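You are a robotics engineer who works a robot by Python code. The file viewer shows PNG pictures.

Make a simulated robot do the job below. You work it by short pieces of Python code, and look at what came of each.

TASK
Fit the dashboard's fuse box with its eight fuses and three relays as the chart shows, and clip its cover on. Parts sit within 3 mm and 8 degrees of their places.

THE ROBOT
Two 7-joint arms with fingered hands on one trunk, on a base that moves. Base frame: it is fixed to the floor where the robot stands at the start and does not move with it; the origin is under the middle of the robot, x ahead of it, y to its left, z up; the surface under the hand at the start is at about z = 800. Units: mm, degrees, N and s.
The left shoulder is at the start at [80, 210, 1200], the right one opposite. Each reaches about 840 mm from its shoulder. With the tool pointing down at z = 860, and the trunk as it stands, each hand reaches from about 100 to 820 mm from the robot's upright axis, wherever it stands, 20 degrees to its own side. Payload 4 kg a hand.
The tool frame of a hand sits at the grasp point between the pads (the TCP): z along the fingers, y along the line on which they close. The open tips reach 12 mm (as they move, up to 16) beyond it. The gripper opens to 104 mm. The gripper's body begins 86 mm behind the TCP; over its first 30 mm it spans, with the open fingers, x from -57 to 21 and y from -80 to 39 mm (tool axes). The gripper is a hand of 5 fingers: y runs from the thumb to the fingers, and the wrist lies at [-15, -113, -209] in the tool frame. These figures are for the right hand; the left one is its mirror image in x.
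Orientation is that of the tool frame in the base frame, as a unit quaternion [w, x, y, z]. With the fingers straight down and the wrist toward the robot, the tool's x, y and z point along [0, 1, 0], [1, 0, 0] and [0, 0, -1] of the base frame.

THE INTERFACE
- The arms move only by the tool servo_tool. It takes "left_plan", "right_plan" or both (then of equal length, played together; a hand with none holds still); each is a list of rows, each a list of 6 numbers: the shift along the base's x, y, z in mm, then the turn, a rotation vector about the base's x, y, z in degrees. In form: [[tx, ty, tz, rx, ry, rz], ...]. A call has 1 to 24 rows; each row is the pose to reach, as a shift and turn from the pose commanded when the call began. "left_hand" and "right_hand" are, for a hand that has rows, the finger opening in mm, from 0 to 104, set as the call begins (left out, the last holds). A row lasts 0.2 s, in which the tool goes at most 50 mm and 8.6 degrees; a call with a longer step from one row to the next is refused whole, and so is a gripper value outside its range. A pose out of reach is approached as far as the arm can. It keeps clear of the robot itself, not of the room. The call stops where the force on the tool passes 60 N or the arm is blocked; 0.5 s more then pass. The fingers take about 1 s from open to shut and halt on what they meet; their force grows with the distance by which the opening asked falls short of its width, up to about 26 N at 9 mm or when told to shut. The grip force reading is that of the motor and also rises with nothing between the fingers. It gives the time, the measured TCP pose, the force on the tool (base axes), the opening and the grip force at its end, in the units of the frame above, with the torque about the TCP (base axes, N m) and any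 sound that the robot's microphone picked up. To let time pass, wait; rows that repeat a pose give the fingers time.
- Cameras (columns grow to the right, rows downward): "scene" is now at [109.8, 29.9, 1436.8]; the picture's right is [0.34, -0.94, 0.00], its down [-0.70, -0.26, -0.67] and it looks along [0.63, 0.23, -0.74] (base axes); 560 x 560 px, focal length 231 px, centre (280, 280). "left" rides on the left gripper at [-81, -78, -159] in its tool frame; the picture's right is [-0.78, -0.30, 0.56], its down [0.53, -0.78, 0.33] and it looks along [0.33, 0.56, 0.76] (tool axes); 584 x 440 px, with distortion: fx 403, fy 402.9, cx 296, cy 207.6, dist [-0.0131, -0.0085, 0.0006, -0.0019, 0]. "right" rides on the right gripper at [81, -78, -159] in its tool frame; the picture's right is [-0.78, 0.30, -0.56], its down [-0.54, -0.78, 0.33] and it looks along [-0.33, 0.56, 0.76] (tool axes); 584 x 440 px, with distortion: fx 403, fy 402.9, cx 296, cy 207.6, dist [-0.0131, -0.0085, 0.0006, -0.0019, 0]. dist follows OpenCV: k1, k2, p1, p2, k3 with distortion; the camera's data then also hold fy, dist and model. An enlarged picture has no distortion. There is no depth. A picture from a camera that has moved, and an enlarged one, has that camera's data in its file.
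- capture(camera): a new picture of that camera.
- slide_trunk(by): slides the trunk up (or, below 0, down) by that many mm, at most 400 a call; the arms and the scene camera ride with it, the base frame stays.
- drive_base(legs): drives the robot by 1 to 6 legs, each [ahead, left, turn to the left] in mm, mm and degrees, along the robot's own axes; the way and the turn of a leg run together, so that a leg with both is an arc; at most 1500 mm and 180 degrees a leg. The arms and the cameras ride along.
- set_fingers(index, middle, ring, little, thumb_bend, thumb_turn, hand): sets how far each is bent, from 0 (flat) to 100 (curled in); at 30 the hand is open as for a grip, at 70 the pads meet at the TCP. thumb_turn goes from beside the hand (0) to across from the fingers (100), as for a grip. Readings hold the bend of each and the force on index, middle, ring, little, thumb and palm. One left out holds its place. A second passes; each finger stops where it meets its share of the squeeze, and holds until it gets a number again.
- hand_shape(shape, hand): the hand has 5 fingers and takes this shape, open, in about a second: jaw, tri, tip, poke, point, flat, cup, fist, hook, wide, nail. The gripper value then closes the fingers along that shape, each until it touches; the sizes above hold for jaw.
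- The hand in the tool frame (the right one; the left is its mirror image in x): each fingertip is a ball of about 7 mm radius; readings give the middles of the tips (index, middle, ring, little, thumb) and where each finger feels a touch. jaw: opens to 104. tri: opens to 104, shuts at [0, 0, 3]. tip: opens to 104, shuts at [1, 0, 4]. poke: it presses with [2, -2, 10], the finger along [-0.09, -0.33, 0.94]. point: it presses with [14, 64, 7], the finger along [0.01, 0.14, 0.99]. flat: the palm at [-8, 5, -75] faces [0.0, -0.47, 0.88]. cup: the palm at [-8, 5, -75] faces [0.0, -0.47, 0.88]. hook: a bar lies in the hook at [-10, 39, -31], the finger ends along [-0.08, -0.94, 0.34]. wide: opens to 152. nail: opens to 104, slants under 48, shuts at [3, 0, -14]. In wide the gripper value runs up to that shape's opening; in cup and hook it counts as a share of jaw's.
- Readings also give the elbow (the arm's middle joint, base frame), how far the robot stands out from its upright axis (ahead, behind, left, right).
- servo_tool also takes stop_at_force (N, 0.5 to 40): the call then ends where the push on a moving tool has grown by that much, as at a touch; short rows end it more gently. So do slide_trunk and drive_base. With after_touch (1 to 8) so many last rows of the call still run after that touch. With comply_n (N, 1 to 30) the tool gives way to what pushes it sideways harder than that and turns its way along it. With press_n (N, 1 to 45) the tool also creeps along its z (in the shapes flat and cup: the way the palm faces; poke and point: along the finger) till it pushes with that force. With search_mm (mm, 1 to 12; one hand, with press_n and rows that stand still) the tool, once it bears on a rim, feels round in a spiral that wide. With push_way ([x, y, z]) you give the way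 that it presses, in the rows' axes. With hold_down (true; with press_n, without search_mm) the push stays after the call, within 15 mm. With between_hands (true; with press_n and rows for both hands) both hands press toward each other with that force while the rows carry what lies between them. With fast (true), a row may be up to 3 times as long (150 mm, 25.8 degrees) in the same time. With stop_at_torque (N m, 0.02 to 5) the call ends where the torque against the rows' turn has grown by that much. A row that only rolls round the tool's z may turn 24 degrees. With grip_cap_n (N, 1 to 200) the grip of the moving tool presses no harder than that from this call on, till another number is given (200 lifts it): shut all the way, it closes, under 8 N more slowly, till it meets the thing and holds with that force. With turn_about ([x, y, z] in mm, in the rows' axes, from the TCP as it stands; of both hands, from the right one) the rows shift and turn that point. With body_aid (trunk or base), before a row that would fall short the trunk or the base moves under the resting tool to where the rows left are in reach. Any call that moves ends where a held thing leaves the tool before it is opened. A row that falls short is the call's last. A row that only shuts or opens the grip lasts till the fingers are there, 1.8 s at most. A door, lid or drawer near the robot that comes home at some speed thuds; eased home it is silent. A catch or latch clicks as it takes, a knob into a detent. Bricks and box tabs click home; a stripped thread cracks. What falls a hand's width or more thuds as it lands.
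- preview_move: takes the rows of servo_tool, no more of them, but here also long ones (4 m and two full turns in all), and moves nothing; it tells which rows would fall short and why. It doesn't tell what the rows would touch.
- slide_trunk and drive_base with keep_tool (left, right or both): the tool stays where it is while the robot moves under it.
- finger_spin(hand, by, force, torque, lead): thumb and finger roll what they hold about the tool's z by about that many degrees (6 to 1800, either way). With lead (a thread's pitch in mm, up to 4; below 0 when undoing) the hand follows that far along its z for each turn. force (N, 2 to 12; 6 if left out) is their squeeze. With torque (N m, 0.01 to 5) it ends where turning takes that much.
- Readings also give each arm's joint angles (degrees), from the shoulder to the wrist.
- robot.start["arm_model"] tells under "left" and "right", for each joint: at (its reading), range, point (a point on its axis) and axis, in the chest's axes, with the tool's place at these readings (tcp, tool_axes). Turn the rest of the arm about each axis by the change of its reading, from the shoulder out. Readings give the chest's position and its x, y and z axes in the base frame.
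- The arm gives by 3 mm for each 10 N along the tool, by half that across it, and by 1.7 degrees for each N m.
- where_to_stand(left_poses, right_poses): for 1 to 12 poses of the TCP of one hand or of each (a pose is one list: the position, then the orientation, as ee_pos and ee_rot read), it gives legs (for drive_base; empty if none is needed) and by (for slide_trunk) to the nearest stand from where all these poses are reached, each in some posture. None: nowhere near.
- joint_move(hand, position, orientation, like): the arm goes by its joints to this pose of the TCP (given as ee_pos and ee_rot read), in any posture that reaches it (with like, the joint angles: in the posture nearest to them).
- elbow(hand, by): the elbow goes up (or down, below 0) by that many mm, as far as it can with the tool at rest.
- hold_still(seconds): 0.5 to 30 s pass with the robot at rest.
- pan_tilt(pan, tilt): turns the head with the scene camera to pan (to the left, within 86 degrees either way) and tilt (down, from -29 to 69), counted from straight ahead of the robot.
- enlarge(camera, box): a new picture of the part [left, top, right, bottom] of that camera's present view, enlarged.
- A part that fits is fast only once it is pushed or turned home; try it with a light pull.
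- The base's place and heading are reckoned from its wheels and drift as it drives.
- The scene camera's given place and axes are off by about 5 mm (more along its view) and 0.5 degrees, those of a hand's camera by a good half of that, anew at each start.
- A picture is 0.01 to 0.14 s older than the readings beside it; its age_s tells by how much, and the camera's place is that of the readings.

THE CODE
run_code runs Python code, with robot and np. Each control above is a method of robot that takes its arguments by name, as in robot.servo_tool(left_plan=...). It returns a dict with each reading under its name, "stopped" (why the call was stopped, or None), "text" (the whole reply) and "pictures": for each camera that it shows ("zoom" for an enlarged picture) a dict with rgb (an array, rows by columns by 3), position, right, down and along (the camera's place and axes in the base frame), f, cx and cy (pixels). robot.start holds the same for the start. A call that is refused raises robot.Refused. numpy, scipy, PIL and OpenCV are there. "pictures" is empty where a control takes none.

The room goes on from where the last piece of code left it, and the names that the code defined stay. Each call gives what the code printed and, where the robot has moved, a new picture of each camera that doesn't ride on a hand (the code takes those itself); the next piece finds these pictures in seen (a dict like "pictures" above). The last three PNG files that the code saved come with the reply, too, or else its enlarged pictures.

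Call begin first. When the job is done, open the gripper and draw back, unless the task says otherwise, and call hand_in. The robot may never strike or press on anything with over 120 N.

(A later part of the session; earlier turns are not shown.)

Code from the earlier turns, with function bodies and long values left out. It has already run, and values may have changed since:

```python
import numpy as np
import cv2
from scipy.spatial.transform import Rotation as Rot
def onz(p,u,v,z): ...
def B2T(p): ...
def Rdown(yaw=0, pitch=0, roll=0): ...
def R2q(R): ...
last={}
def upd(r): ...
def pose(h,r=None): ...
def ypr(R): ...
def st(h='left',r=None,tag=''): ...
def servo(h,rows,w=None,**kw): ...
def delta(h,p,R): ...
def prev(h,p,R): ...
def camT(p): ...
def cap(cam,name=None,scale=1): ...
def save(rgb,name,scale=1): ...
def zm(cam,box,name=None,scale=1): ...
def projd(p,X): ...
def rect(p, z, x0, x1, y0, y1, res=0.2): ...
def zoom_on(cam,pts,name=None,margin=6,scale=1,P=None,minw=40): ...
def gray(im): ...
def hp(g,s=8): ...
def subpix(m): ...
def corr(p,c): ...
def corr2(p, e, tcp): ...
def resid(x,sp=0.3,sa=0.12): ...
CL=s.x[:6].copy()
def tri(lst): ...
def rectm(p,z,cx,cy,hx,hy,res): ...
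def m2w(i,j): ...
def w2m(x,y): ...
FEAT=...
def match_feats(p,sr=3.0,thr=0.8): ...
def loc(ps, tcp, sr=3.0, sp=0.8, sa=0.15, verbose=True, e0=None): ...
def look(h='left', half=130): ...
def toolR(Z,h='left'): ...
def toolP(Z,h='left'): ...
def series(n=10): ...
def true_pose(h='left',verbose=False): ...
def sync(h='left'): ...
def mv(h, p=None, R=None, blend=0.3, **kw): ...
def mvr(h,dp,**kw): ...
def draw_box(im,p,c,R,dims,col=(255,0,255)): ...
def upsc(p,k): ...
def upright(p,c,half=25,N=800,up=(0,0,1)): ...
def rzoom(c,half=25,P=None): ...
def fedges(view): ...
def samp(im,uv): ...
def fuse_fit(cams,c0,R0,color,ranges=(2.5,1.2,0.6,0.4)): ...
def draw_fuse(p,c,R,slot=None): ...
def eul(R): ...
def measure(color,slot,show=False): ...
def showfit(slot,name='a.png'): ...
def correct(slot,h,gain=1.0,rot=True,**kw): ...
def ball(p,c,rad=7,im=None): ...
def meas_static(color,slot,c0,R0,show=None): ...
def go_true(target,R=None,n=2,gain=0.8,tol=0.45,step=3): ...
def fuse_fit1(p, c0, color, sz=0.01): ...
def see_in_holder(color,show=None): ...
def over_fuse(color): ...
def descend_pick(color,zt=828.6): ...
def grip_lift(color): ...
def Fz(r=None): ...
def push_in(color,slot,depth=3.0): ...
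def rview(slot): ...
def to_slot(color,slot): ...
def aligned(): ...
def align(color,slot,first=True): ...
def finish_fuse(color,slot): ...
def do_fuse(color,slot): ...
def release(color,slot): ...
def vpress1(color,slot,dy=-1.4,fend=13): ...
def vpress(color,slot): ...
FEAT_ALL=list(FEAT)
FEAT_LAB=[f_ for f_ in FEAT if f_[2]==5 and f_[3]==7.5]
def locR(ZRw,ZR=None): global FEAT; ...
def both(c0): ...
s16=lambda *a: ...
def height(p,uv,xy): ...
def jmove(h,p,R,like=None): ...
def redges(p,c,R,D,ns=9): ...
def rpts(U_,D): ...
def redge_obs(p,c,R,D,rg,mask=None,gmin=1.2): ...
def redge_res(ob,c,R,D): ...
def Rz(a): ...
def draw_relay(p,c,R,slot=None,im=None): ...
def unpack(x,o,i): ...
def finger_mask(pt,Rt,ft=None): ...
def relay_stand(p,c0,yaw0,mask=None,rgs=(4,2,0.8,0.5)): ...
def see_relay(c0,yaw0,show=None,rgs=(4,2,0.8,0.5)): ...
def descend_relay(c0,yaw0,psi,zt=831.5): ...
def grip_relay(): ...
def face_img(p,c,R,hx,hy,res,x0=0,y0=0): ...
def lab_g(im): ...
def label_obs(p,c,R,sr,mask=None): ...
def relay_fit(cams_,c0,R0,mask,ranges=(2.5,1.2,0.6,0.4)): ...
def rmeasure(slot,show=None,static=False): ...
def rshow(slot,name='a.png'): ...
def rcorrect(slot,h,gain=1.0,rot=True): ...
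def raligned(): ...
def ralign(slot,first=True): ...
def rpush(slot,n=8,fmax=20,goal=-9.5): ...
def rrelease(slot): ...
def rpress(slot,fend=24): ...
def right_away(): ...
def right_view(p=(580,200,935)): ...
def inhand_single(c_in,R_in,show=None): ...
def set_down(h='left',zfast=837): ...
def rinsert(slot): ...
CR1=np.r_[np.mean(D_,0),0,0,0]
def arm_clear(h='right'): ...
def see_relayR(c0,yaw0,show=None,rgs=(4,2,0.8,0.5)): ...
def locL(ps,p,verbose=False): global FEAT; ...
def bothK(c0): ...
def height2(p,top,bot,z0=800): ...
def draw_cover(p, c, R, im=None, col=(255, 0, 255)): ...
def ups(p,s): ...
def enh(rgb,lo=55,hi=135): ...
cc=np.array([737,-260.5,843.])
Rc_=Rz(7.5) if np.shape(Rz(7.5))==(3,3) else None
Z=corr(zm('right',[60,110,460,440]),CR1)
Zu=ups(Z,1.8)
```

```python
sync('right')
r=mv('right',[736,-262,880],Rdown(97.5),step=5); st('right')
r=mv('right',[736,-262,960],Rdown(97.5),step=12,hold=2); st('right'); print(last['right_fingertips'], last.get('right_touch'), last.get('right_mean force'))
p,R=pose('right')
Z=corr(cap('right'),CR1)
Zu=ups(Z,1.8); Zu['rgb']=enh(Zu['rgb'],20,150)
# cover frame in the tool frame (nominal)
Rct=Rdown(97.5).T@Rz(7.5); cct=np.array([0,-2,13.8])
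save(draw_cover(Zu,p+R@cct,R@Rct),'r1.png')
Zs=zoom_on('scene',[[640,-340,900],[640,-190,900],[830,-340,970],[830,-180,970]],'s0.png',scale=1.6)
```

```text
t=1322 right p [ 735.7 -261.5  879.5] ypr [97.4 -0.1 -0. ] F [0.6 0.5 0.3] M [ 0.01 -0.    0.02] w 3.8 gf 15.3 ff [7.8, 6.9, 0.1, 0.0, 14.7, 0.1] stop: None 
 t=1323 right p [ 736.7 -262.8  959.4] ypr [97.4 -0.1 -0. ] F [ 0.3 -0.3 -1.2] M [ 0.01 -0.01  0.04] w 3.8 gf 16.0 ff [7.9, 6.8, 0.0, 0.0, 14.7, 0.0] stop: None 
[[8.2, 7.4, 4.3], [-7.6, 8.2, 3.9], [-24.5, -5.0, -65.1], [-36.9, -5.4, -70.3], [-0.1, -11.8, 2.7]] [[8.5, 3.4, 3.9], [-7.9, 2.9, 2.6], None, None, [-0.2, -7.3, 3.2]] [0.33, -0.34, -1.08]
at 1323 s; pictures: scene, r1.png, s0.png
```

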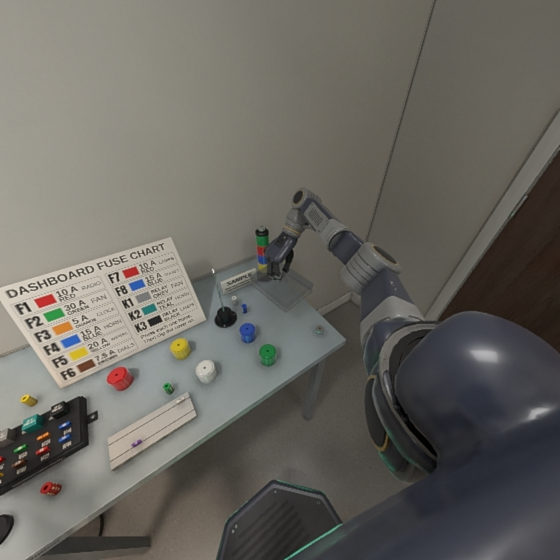

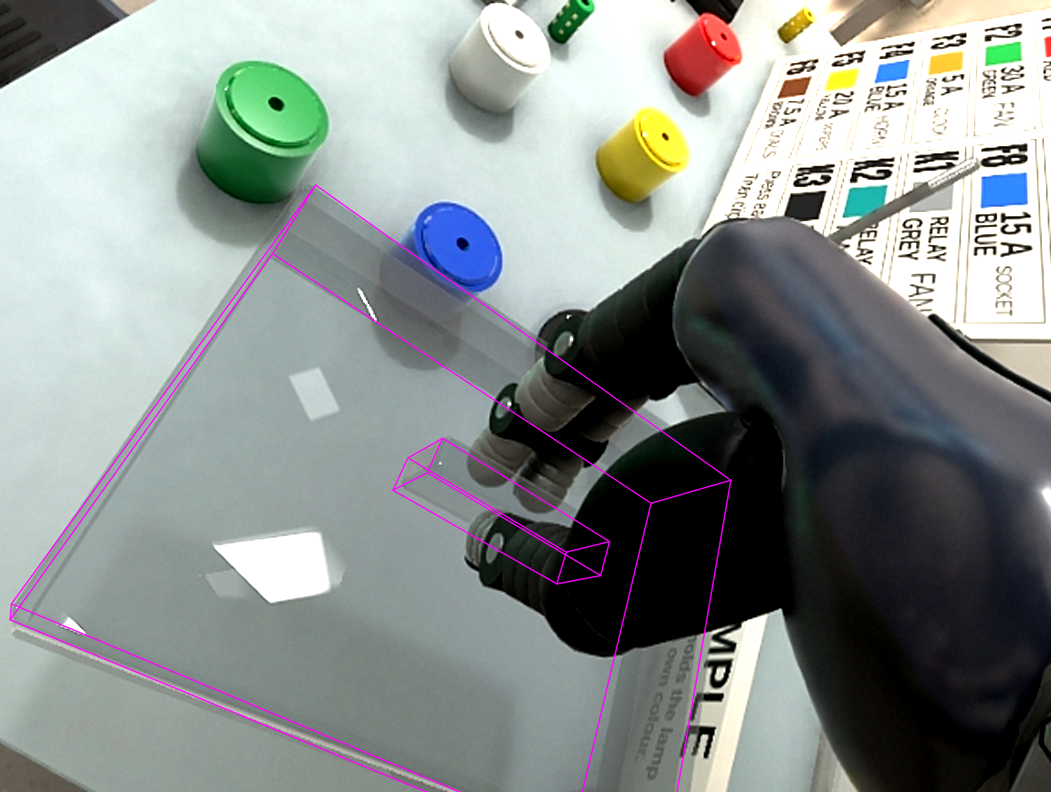

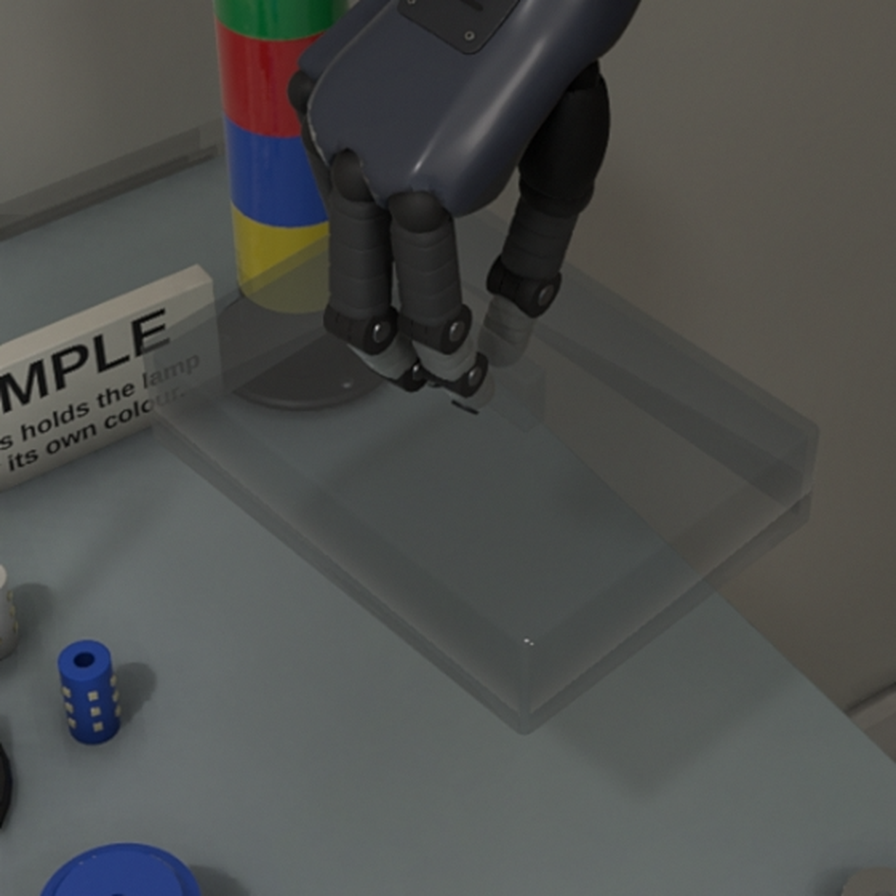

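```python
print(prev('right',[640,-240,990],Rdown(60))[:200])
r=mv('right',[640,-245,990],Rdown(70),step=12,astep=3.5); st('right')
print(prev('right',[600,-50,990],Rdown(0))[:200])
r=mv('right',[600,-200,990],Rdown(20),step=12,astep=3.5); st('right')
r=mv('right',[600,-60,990],Rdown(0),step=14,astep=3.5,hold=1); st('right')
print(last['right_joint angles'], last['right_touch'])
upd(robot.pan_tilt(pan=55,tilt=45))
```

```text
every row is in reach
right fingertips at the last pose, as now bent (base frame): [[675.0, -29.0, 987.0], [691.0, -31.0, 987.0], [705.0, -47.0, 1056.0], [716.0, -51.0, 1061.0], [679.0, -49.0, 988.0]]
 t=1326 right p [ 638.6 -245.3  989.2] ypr [70.   0.1 -0.1] F [ 0.4 -0.3 -2. ] M [-0.02  0.02  0.05] w 3.8 gf 16.1 ff [8.7, 6.9, 0.0, 0.1, 15.6, 0.0] stop: None 
every row is in reach
right fingertips at the last pose, as now bent (base frame): [[592.0, 142.0, 987.0], [598.0, 127.0, 987.0], [592.0, 107.0, 1057.0], [594.0, 95.0, 1061.0], [576.0, 130.0, 988.0]]
 t=1329 right p [ 600.5 -199.7  992.4] ypr [20.4  0.3  0. ] F [ 0.1  0.5 -0.6] M [-0.02  0.02  0.  ] w 3.8 gf 16.1 ff [8.6, 6.7, 0.0, 0.0, 15.4, 0.1] stop: None 
 t=1332 right p [601.5 -58.9 990.3] ypr [-0.2 -0.1 -0.1] F [ 0.3  0.4 -0.8] M [-0.02 -0.    0.  ] w 3.7 gf 15.4 ff [8.5, 6.4, 0.0, 0.1, 14.8, 0.1] stop: None 
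[50.7, 60.0, -73.9, 126.2, 38.3, -100.7, 54.7] [[8.0, 2.4, 3.7], [-9.8, 3.5, 4.1], None, None, [-0.5, -6.5, 2.3]]
at 1334 s; pictures: scene
```

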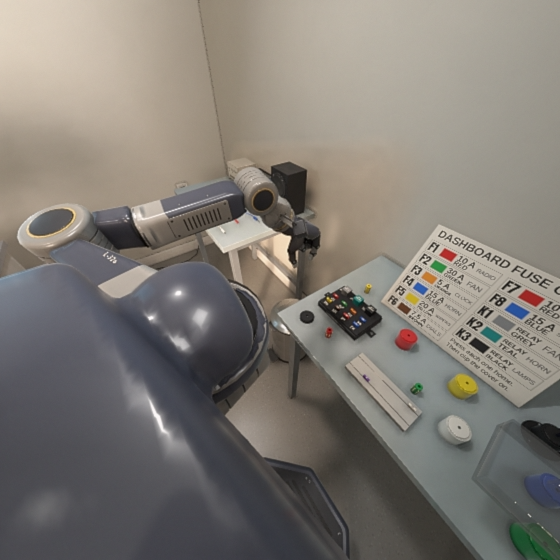

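```python
print(B2T(last['left_elbow']) if False else last['left_elbow'])
print({k:last[k] for k in last if 'stand' in k or 'base' in k or 'chest' in k or 'trunk' in k})
upd(robot.pan_tilt(pan=84,tilt=35))
S=cap('scene'); save(S['rgb'],'s1.png',1.6)
```

```text
[-32.8, 612.1, 1235.0]
{'trunk travel left (down, up)': [-579.0, 261.0], 'stands out': [477.0, 270.0, 553.0, 493.0], 'chest position': [136.2, 148.9, 1201.9], 'chest axes': [[0.953, 0.303, -0.0017], [-0.303, 0.953, -0.0006], [0.0015, 0.0011, 1.0]]}
at 1335 s; pictures: scene, s1.png
```

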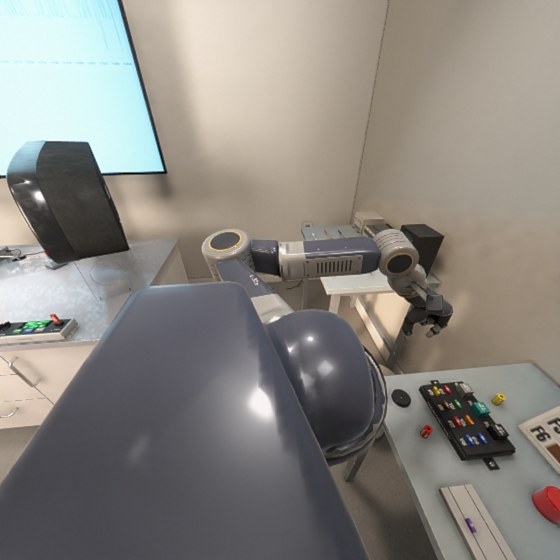

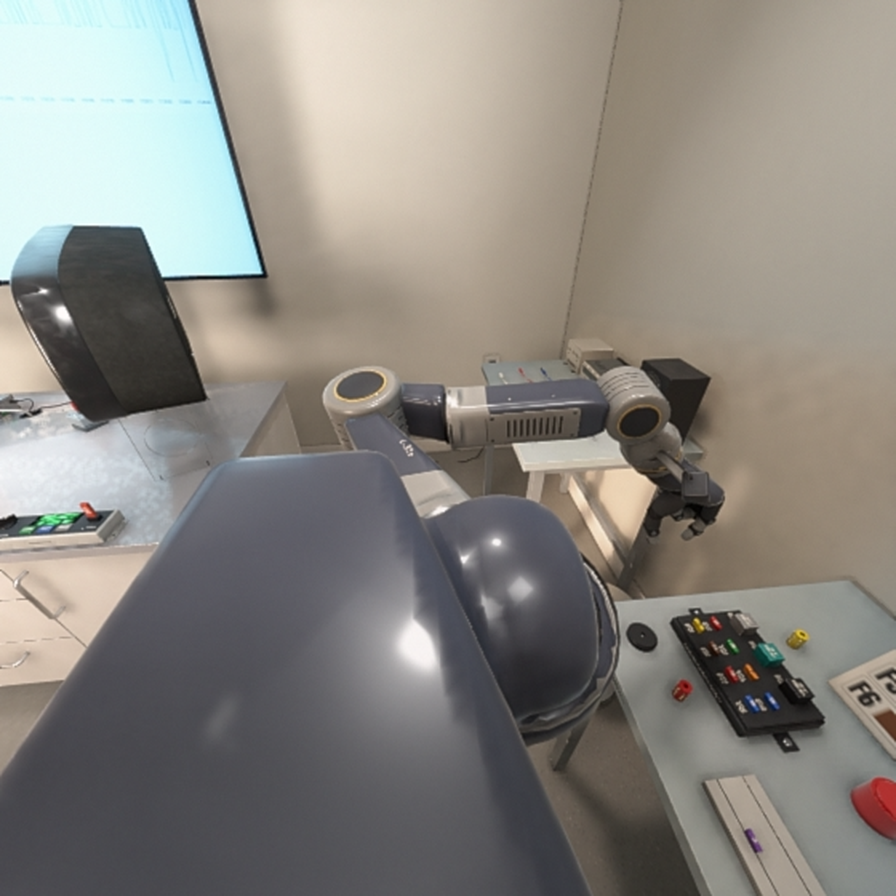

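```python
print(S['position'].round(0), B2T(last['left_elbow']).round(0))
print('cab floor', onz(S,*s16(0,686),0).round(0), onz(S,*s16(75,680),0).round(0))
for z in [750,850,900]:
    print(z,[onz(S,*s16(*u),z).round(0).tolist() for u in [(0,553),(160,545),(288,381),(522,467),(625,462)]])
print('wall floor', onz(S,*s16(320,450),0).round(0))
```

```text
[ 213.  192. 1459.] [ 152.  594. 1235.]
cab floor [-1329.   950.     0.] [-1075.   944.     0.]
750 [[-792.0, 877.0, 750.0], [-425.0, 863.0, 750.0], [-350.0, 1800.0, 750.0], [534.0, 1073.0, 750.0], [865.0, 1065.0, 750.0]]
850 [[-650.0, 780.0, 850.0], [-335.0, 768.0, 850.0], [-271.0, 1574.0, 850.0], [489.0, 949.0, 850.0], [774.0, 942.0, 850.0]]
900 [[-579.0, 732.0, 900.0], [-290.0, 721.0, 900.0], [-231.0, 1460.0, 900.0], [466.0, 887.0, 900.0], [728.0, 880.0, 900.0]]
wall floor [-449. 2333.    0.]
at 1335 s; pictures: none, as the robot has not moved
```

```python
r=upd(robot.drive_base(legs=[[0,260,0]]))
print(r['text'][:600])
sync('right');sync('left')
st('right');st('left')
print(B2T(last['chest position']).round(1))
upd(robot.pan_tilt(pan=12,tilt=52))
print(prev('right',[710,435,930],Rdown(0))[:200])
print(prev('right',[710,435,870],Rdown(0))[:200])
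```

```text
t: 1336.7
left_ee_pos: [298.7, 915.0, 1050.1]
left_ee_rot: [0.003, 0.595, 0.804, 0.0]
left_force: [-0.3, -0.4, 0.1]
left_moment: [-0.06, -0.01, -0.03]
left_gripper_width: 33.8
left_finger_force: 0.0
left_shape: tip
left_bend: [55.0, 93.0, 95.0, 96.0, 56.0, 100.0]
left_finger forces: [0.0, 0.1, 0.0, 0.1, 0.1, 0.0]
left_fingertips: [[0.1, 24.7, 4.3], [8.5, -4.2, -46.3], [24.4, -7.2, -55.2], [37.1, -8.0, -61.3], [0.1, -26.7, 3.0]]
left_joint angles: [105.6, 96.9, -81.0, 112.4, 94.7, -58.6, 8.4]
left_elbow: [-112.5, 861.8, 1235.7]
right_ee_pos: [509.3, 375.6, 990.7]
right_ee_rot: [0.001, 0.592, 0.
 t=1337 right p [598.3 206.1 990.7] ypr [ 0.   0.1 -0.2] F [ 0.9  1.3 -1.4] M [-0.01 -0.01 -0.02] w 4.0 gf 16.2 ff [8.5, 7.0, 0.0, 0.0, 15.4, 0.0] stop: None 
 t=1337 left p [ 558.7  783.8 1050.1] ypr [-0.4 -0.2 -0.3] F [-0.4 -0.3  0.1] M [-0.06  0.01 -0.03] w 33.8 gf 0.0 ff [0.0, 0.1, 0.0, 0.1, 0.1, 0.0] stop: None 
[ 171.2  368.7 1202.4]
every row is in reach
right fingertips at the last pose, as now bent (base frame): [[551.0, 636.0, 926.0], [556.0, 621.0, 927.0], [550.0, 603.0, 996.0], [552.0, 591.0, 1000.0], [535.0, 624.0, 927.0]]
every row is in reach
right fingertips at the last pose, as now bent (base frame): [[551.0, 636.0, 866.0], [556.0, 621.0, 867.0], [550.0, 603.0, 936.0], [552.0, 591.0, 940.0], [535.0, 624.0, 867.0]]
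at 1339 s; pictures: scene
```

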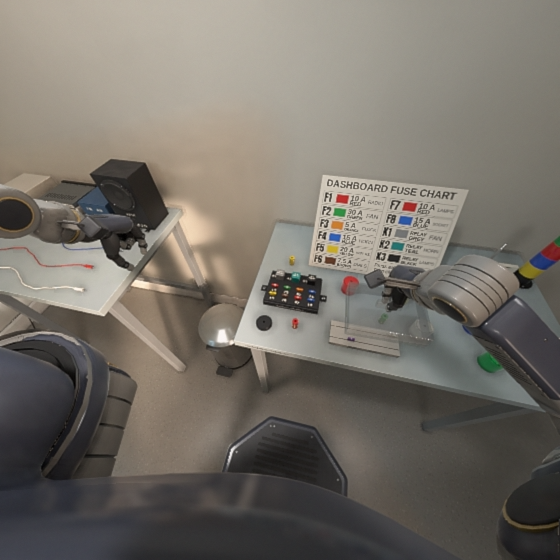

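```python
BX=[[645,345,800],[645,525,800],[775,345,860],[775,525,860]]
Zs=zoom_on('scene',BX,'s0.png',scale=1.8)
RL=Rdown(-70,-25)
print(prev('left',[680,700,930],RL)[:400])
```

```text
every row is in reach
left fingertips at the last pose, as now bent (base frame): [[455.0, 852.0, 935.0], [433.0, 896.0, 970.0], [442.0, 910.0, 976.0], [450.0, 920.0, 981.0], [427.0, 889.0, 915.0]]
at 1339 s; pictures: scene, s0.png
```

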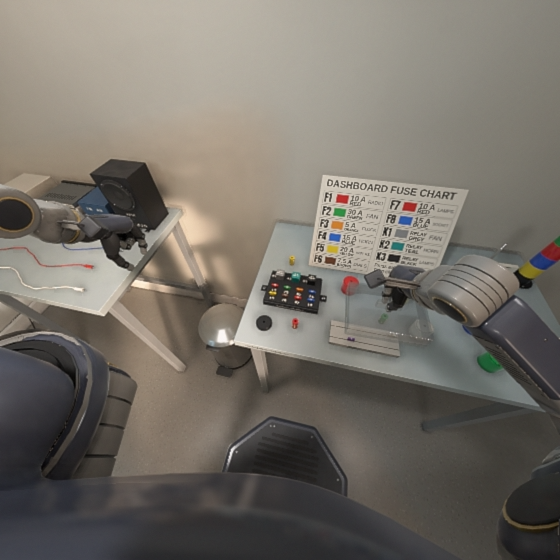

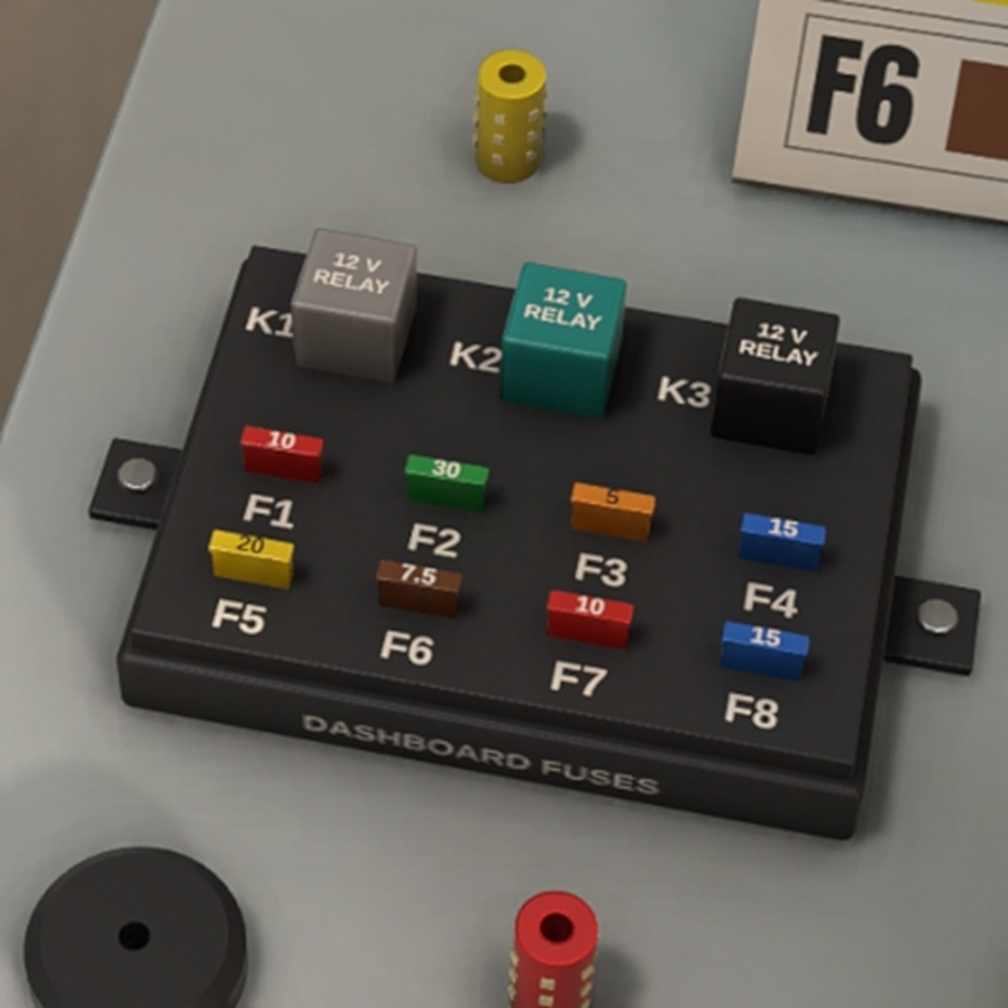

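```python
RL=Rdown(-80,-28)
pL=np.array([730,670,900.])
print(prev('left',pL,RL)[:400])
cpos=pL+RL@np.array([-81,-78,-159]); print(cpos.round(0))
for X in [[710,435,832],[650,519,832],[770,519,832],[710,435,880]]:
    d=RL.T@(np.array(X)-cpos); a=d@[0.33,0.56,0.76]
    print(X, round(296+403*(d@[-0.78,-0.30,0.56])/a), round(207+403*(d@[0.53,-0.78,0.33])/a))
```

```text
every row is in reach
left fingertips at the last pose, as now bent (base frame): [[508.0, 836.0, 906.0], [493.0, 885.0, 938.0], [504.0, 898.0, 944.0], [513.0, 907.0, 949.0], [487.0, 877.0, 884.0]]
[ 625.  797. 1004.]
[710, 435, 832] 391 131
[650, 519, 832] 468 142
[770, 519, 832] 336 211
[710, 435, 880] 363 93
at 1339 s; pictures: scene
```

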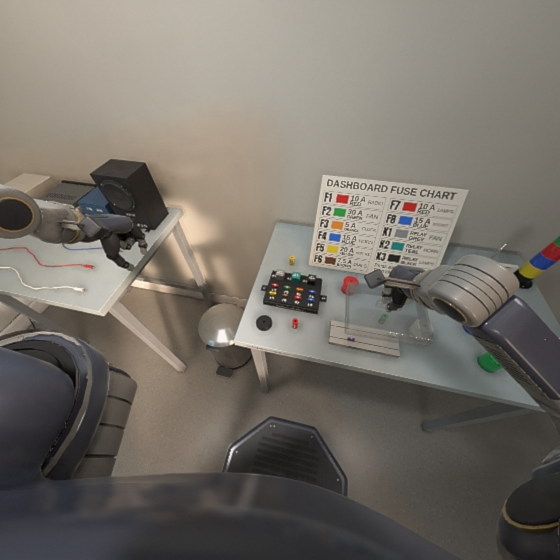

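```python
RL=Rdown(-80,-30); pL=np.array([780,650,890.])
print(prev('left',pL,RL)[:200])
r=mv('left',[680,720,1000],Rdown(-40,-15),step=20,astep=5); st('left')
r=mv('left',pL,RL,step=15,astep=4,hold=1); st('left'); print(last['left_joint angles'], B2T(last['left_elbow']).round(0))
PL=corr(cap('left'),CL); print(PL['position'].round(1))
im=ups(PL,1.8); draw_box(im['rgb'],im,np.array([710,434.8,827]),np.eye(3),(120,168,10)); save(im['rgb'],'l0.png')
```

```text
left hand would fall short: row 15 (row 15: joint 4 at its end (1 is at the shoulder); short by 9.0 mm and 2.0 degrees; the last pose is in reach with the trunk moved by -50.0 mm; with body_aid the ro
 t=1342 left p [ 679.5  717.9 1001.3] ypr [-40.1 -15.1   0.1] F [-0.3 -0.5  0.2] M [ 0.03  0.02 -0.01] w 33.8 gf 0.1 ff [0.0, 0.1, 0.0, 0.0, 0.1, 0.0] stop: None 
off by [-3.5  3.   6.1]
 t=1344 left p [776.5 653.  896.1] ypr [-78.1 -29.5  -0.3] F [0.5 0.2 0.4] M [-0.02 -0.    0.02] w 33.8 gf 0.1 ff [0.0, 0.0, 0.0, 0.0, 0.1, 0.0] stop: None 
[30.0, 72.4, -66.2, 2.0, 128.1, -97.8, -112.0] [ 483.  732. 1102.]
[668.1 781.2 996.5]
at 1344 s; pictures: scene, l0.png
```

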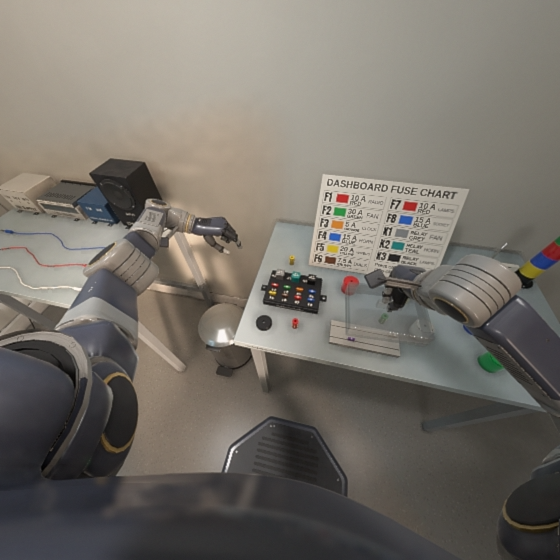

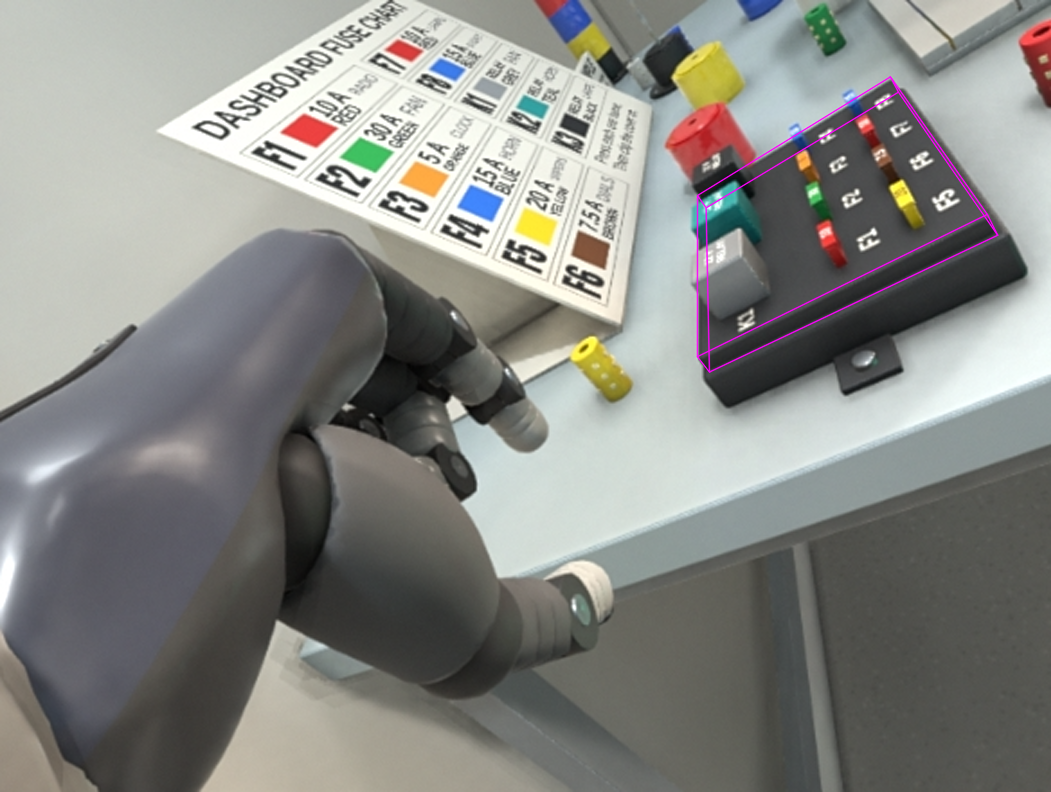

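```python
sync('left')
r=mv('left',[755,645,900],Rdown(-78,-33),step=10,astep=3,hold=1); st('left'); print(last['left_joint angles'])
PL=corr(cap('left'),CL)
ZL0=corr(zoom_on('left',BX,P=PL),CL)
U=upright(ZL0,[710,450,835],half=105,N=1000); 
im=U['rgb'].copy(); save(im,'l0.png')
sync('right')
r=mv('right',[660,330,980],Rdown(0),step=14); 
r=mv('right',[711,438,945],Rdown(0),step=10,hold=1); st('right'); print(last['right_joint angles'], last['right_touch'])
PR=corr(cap('right'),CR1); save(PR['rgb'],'r0.png',1.8)
PL=corr(cap('left'),CL)
ZL=corr(zoom_on('left',BX+[[645,525,930],[775,345,930],[645,345,930]],P=PL),CL)
U=upright(ZL,[710,450,865],half=115,N=1000); save(U['rgb'],'l1.png')
```

```text
t=1346 left p [754.8 643.9 899.1] ypr [-77.9 -32.9  -0.1] F [-0.2 -0.2  0.7] M [-0.02 -0.02 -0.02] w 33.8 gf 0.1 ff [0.0, 0.1, 0.0, 0.0, 0.0, 0.1] stop: None 
[41.4, 66.8, -68.4, 22.8, 130.2, -92.6, -105.4]
 t=1352 right p [711.4 438.8 944.3] ypr [0.  0.1 0.1] F [ 0.5  0.  -1.4] M [ 0.01 -0.03  0.01] w 4.5 gf 16.3 ff [9.1, 5.8, 0.0, 0.1, 14.9, 0.0] stop: None 
[-0.9, 67.5, -71.2, 78.4, 28.4, -89.8, 69.0] [[8.2, 3.0, 4.4], [-10.0, 3.1, 4.2], None, None, [-0.7, -6.8, 2.5]]
at 1352 s; pictures: scene, l0.png, r0.png, l1.png
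```

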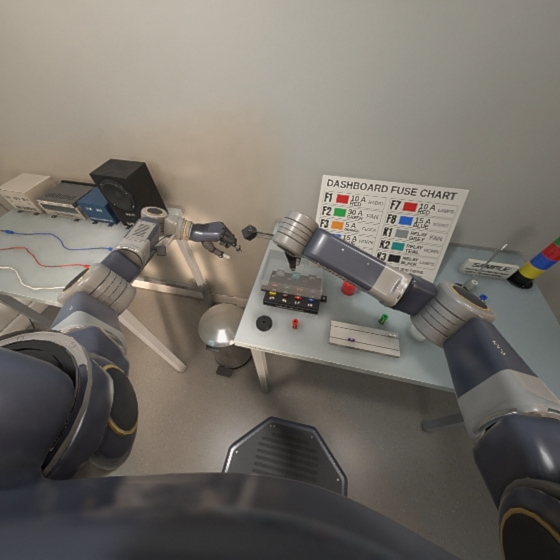

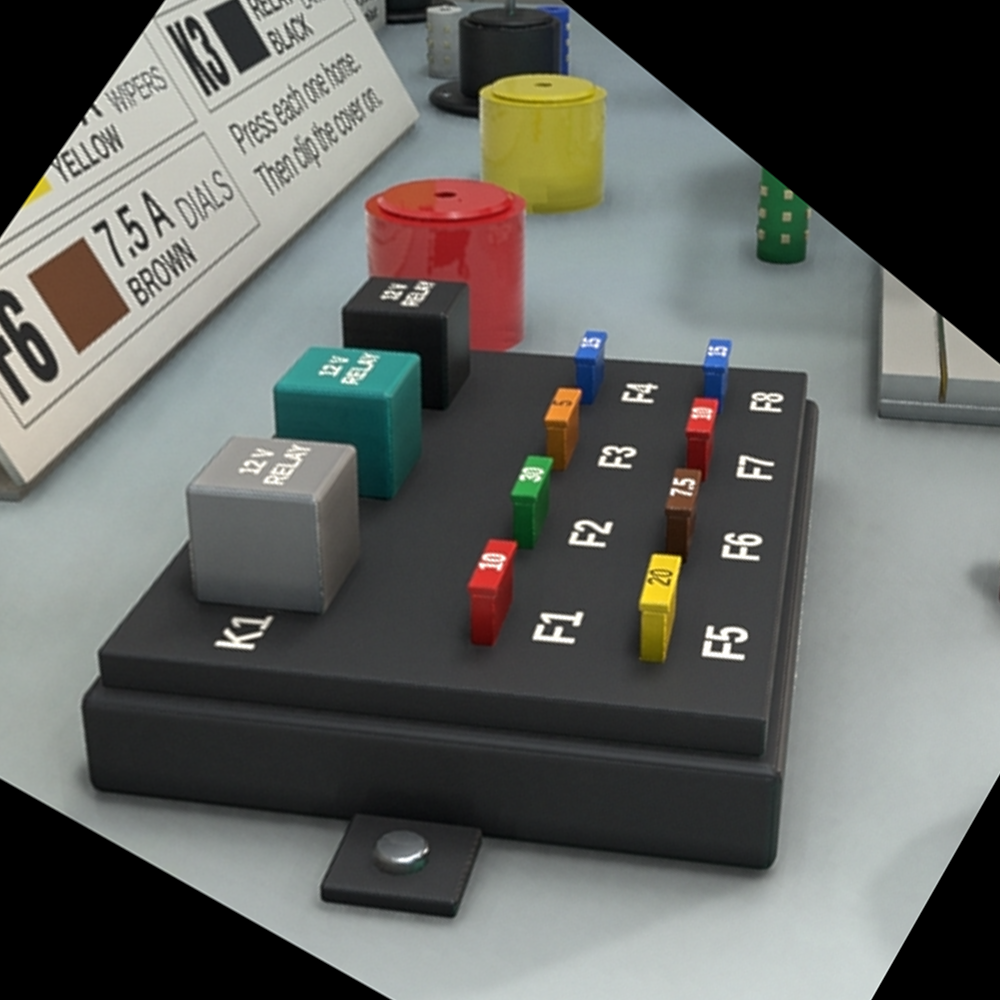

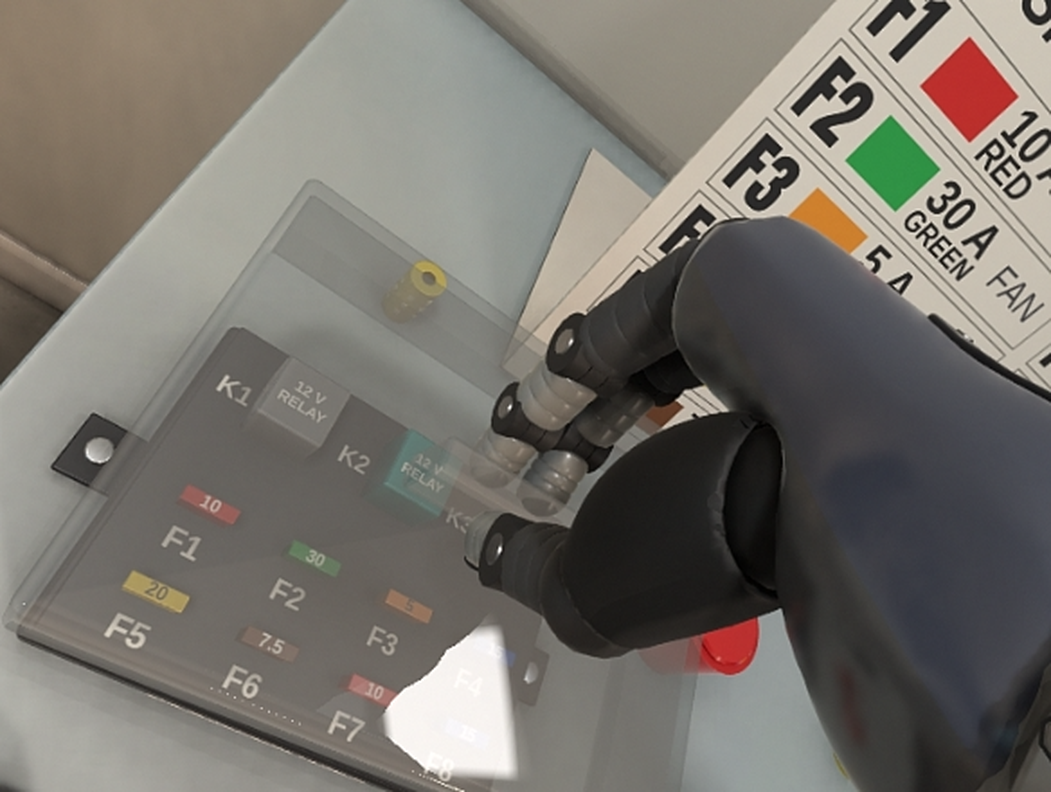

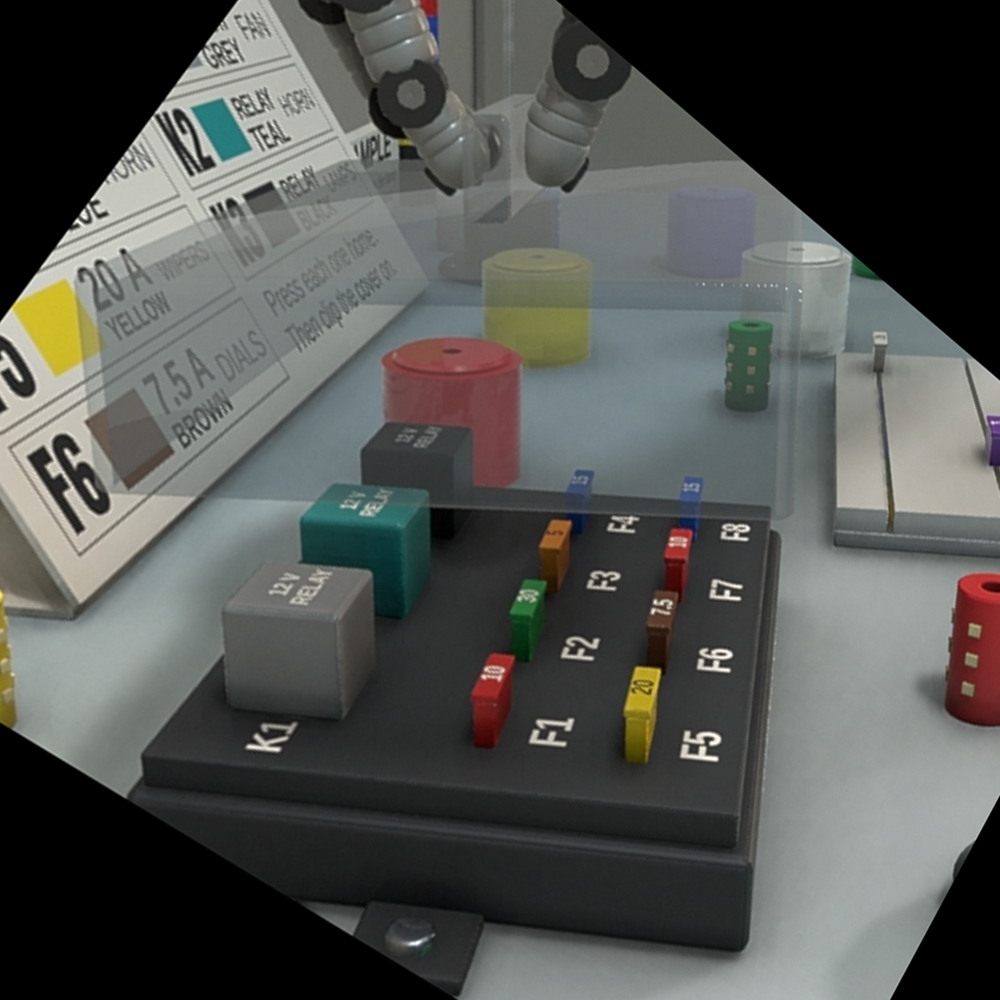

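```python
BC=np.array([710,434.8,0.])
def regis(Z,e0=None,sr=9,sp=5,sa=0.15):
    global FEAT
    FEAT=FEAT_LAB
    try:
        t=np.array([710,435,832.])
        e=loc([Z],t,sr=sr,sp=sp,sa=sa,e0=e0,verbose=True)
    finally: FEAT=FEAT_ALL
    return corr2(Z,e,t),e
def draw_fb(im,p,col=(0,255,0)):
    draw_box(im,p,BC+[0,0,828],np.eye(3),(120,168,8),col)
ZR=corr(zm('right',[0,90,400,440]),CR1)
ZRr,eRR=regis(ZR)
ZLr,eLL=regis(ZL)
ZS=zoom_on('scene',BX+[[645,525,930],[775,345,930],[645,345,930],[775,525,930]])
ZSr,eSS=regis(ZS,sr=12,sp=8)
p,R=pose('right')
# cover frame: x = long axis
cw=p+eRR[:3]+R@cct; Rw=R@Rct
print(cw.round(1), Rot.from_matrix(Rw).as_euler('ZYX',degrees=True).round(2))
a=ups(ZRr,1.8); im=draw_cover(a,cw,Rw); draw_fb(im,a); save(im,'r0.png')
a=upright(ZLr,[710,450,870],half=105,N=1000); im=draw_cover(a,cw,Rw); draw_fb(im,a); save(im,'l1.png')
a=ups(ZSr,1.8); im=draw_cover(a,cw,Rw); draw_fb(im,a); save(im,'s0.png')
```

```text
loc n 8 e [ 2.35 -0.75 -2.02 -0.07  0.16  0.3 ] rms 0.009
loc n 9 e [-0.14 -0.68  0.13  0.1  -0.08 -0.07] rms 0.011
loc n 9 e [-4.24  6.51  3.42  0.47  0.01  0.46] rms 0.01
[711.7 438.1 928.5] [-89.99   0.09  -0.07]
at 1352 s; pictures: r0.png, l1.png, s0.png
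```

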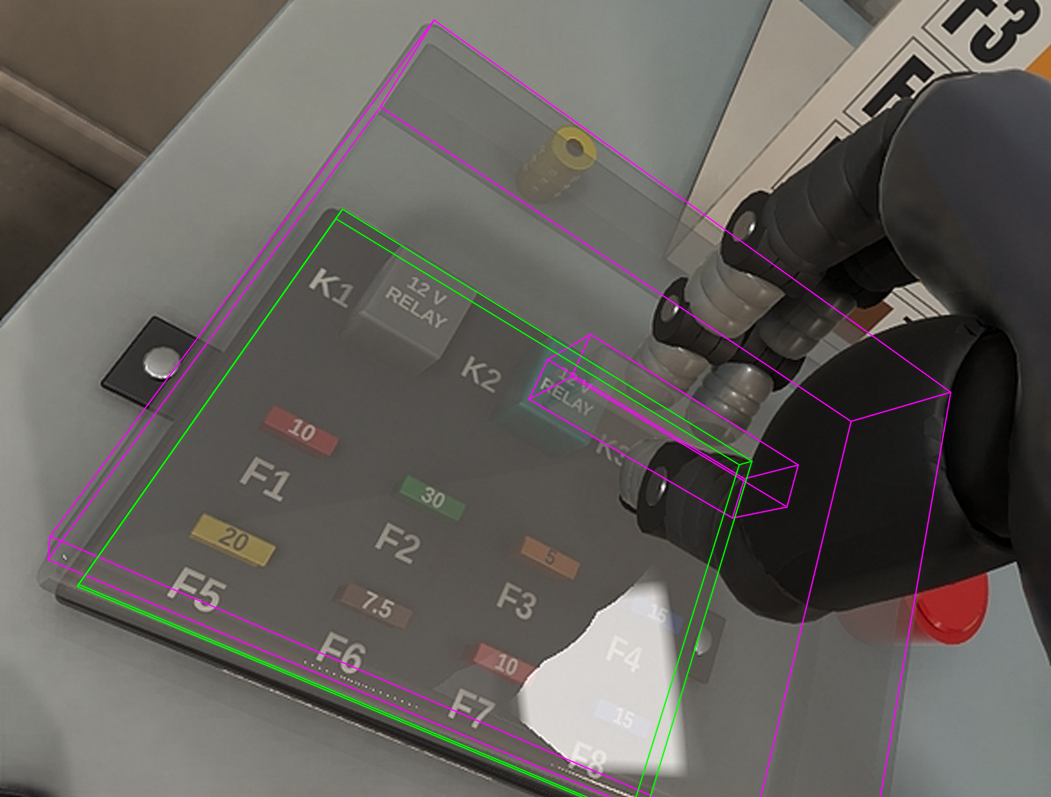

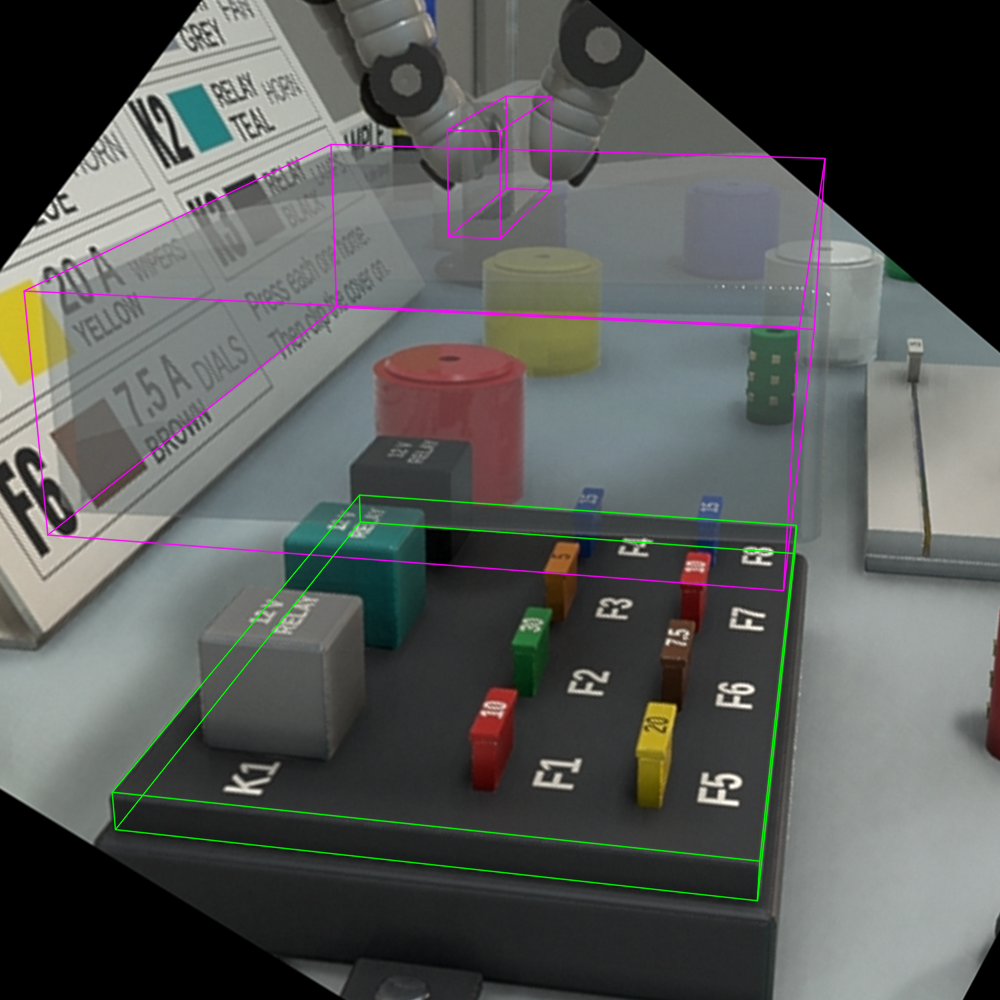

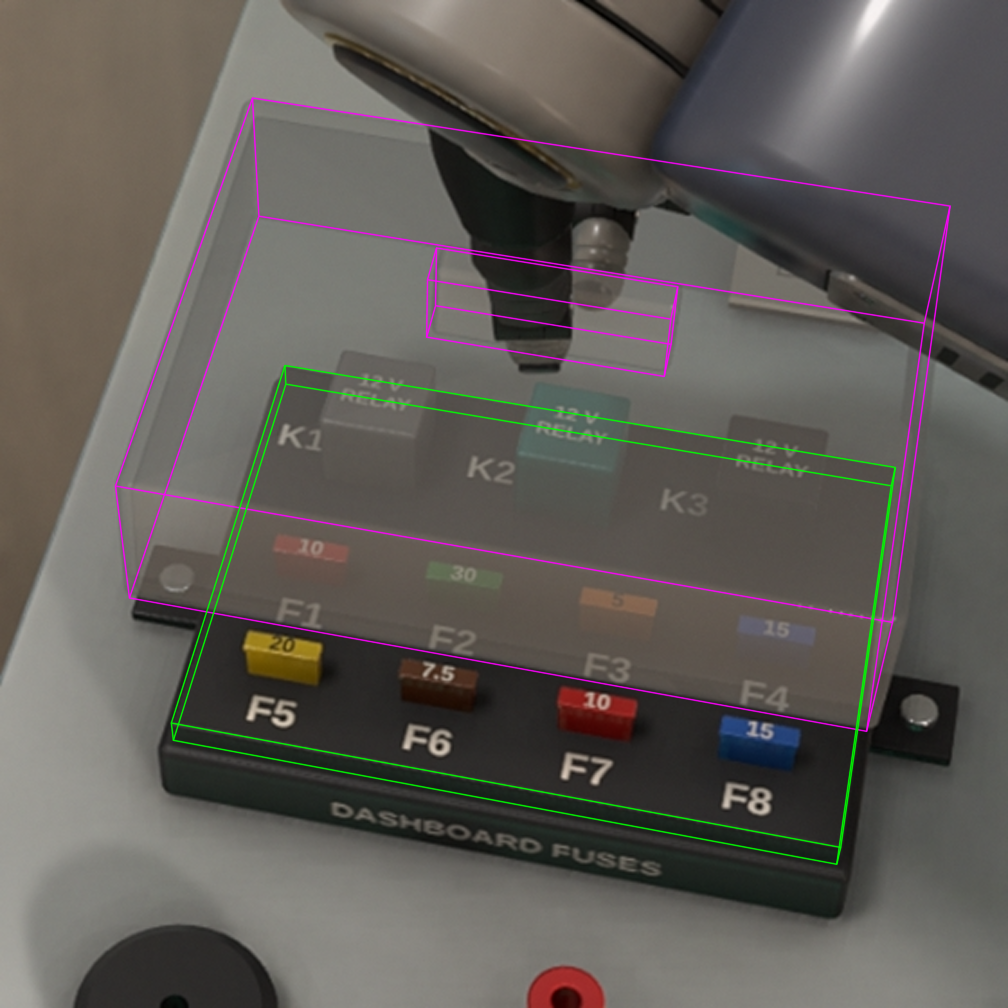

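```python
def clahe(rgb,cl=4,t=4):
    lab=cv2.cvtColor(rgb,cv2.COLOR_RGB2LAB); lab[...,0]=cv2.createCLAHE(cl,(t,t)).apply(lab[...,0]); return cv2.cvtColor(lab,cv2.COLOR_LAB2RGB)
aR=ups(ZRr,1.8); aL=upright(ZLr,[710,450,880],half=105,N=1000); aS=ups(ZSr,1.8)
save(clahe(aR['rgb']),'r0.png'); save(clahe(aL['rgb']),'l1.png'); save(clahe(aS['rgb']),'s0.png')
```

```text
at 1352 s; pictures: r0.png, l1.png, s0.png
```

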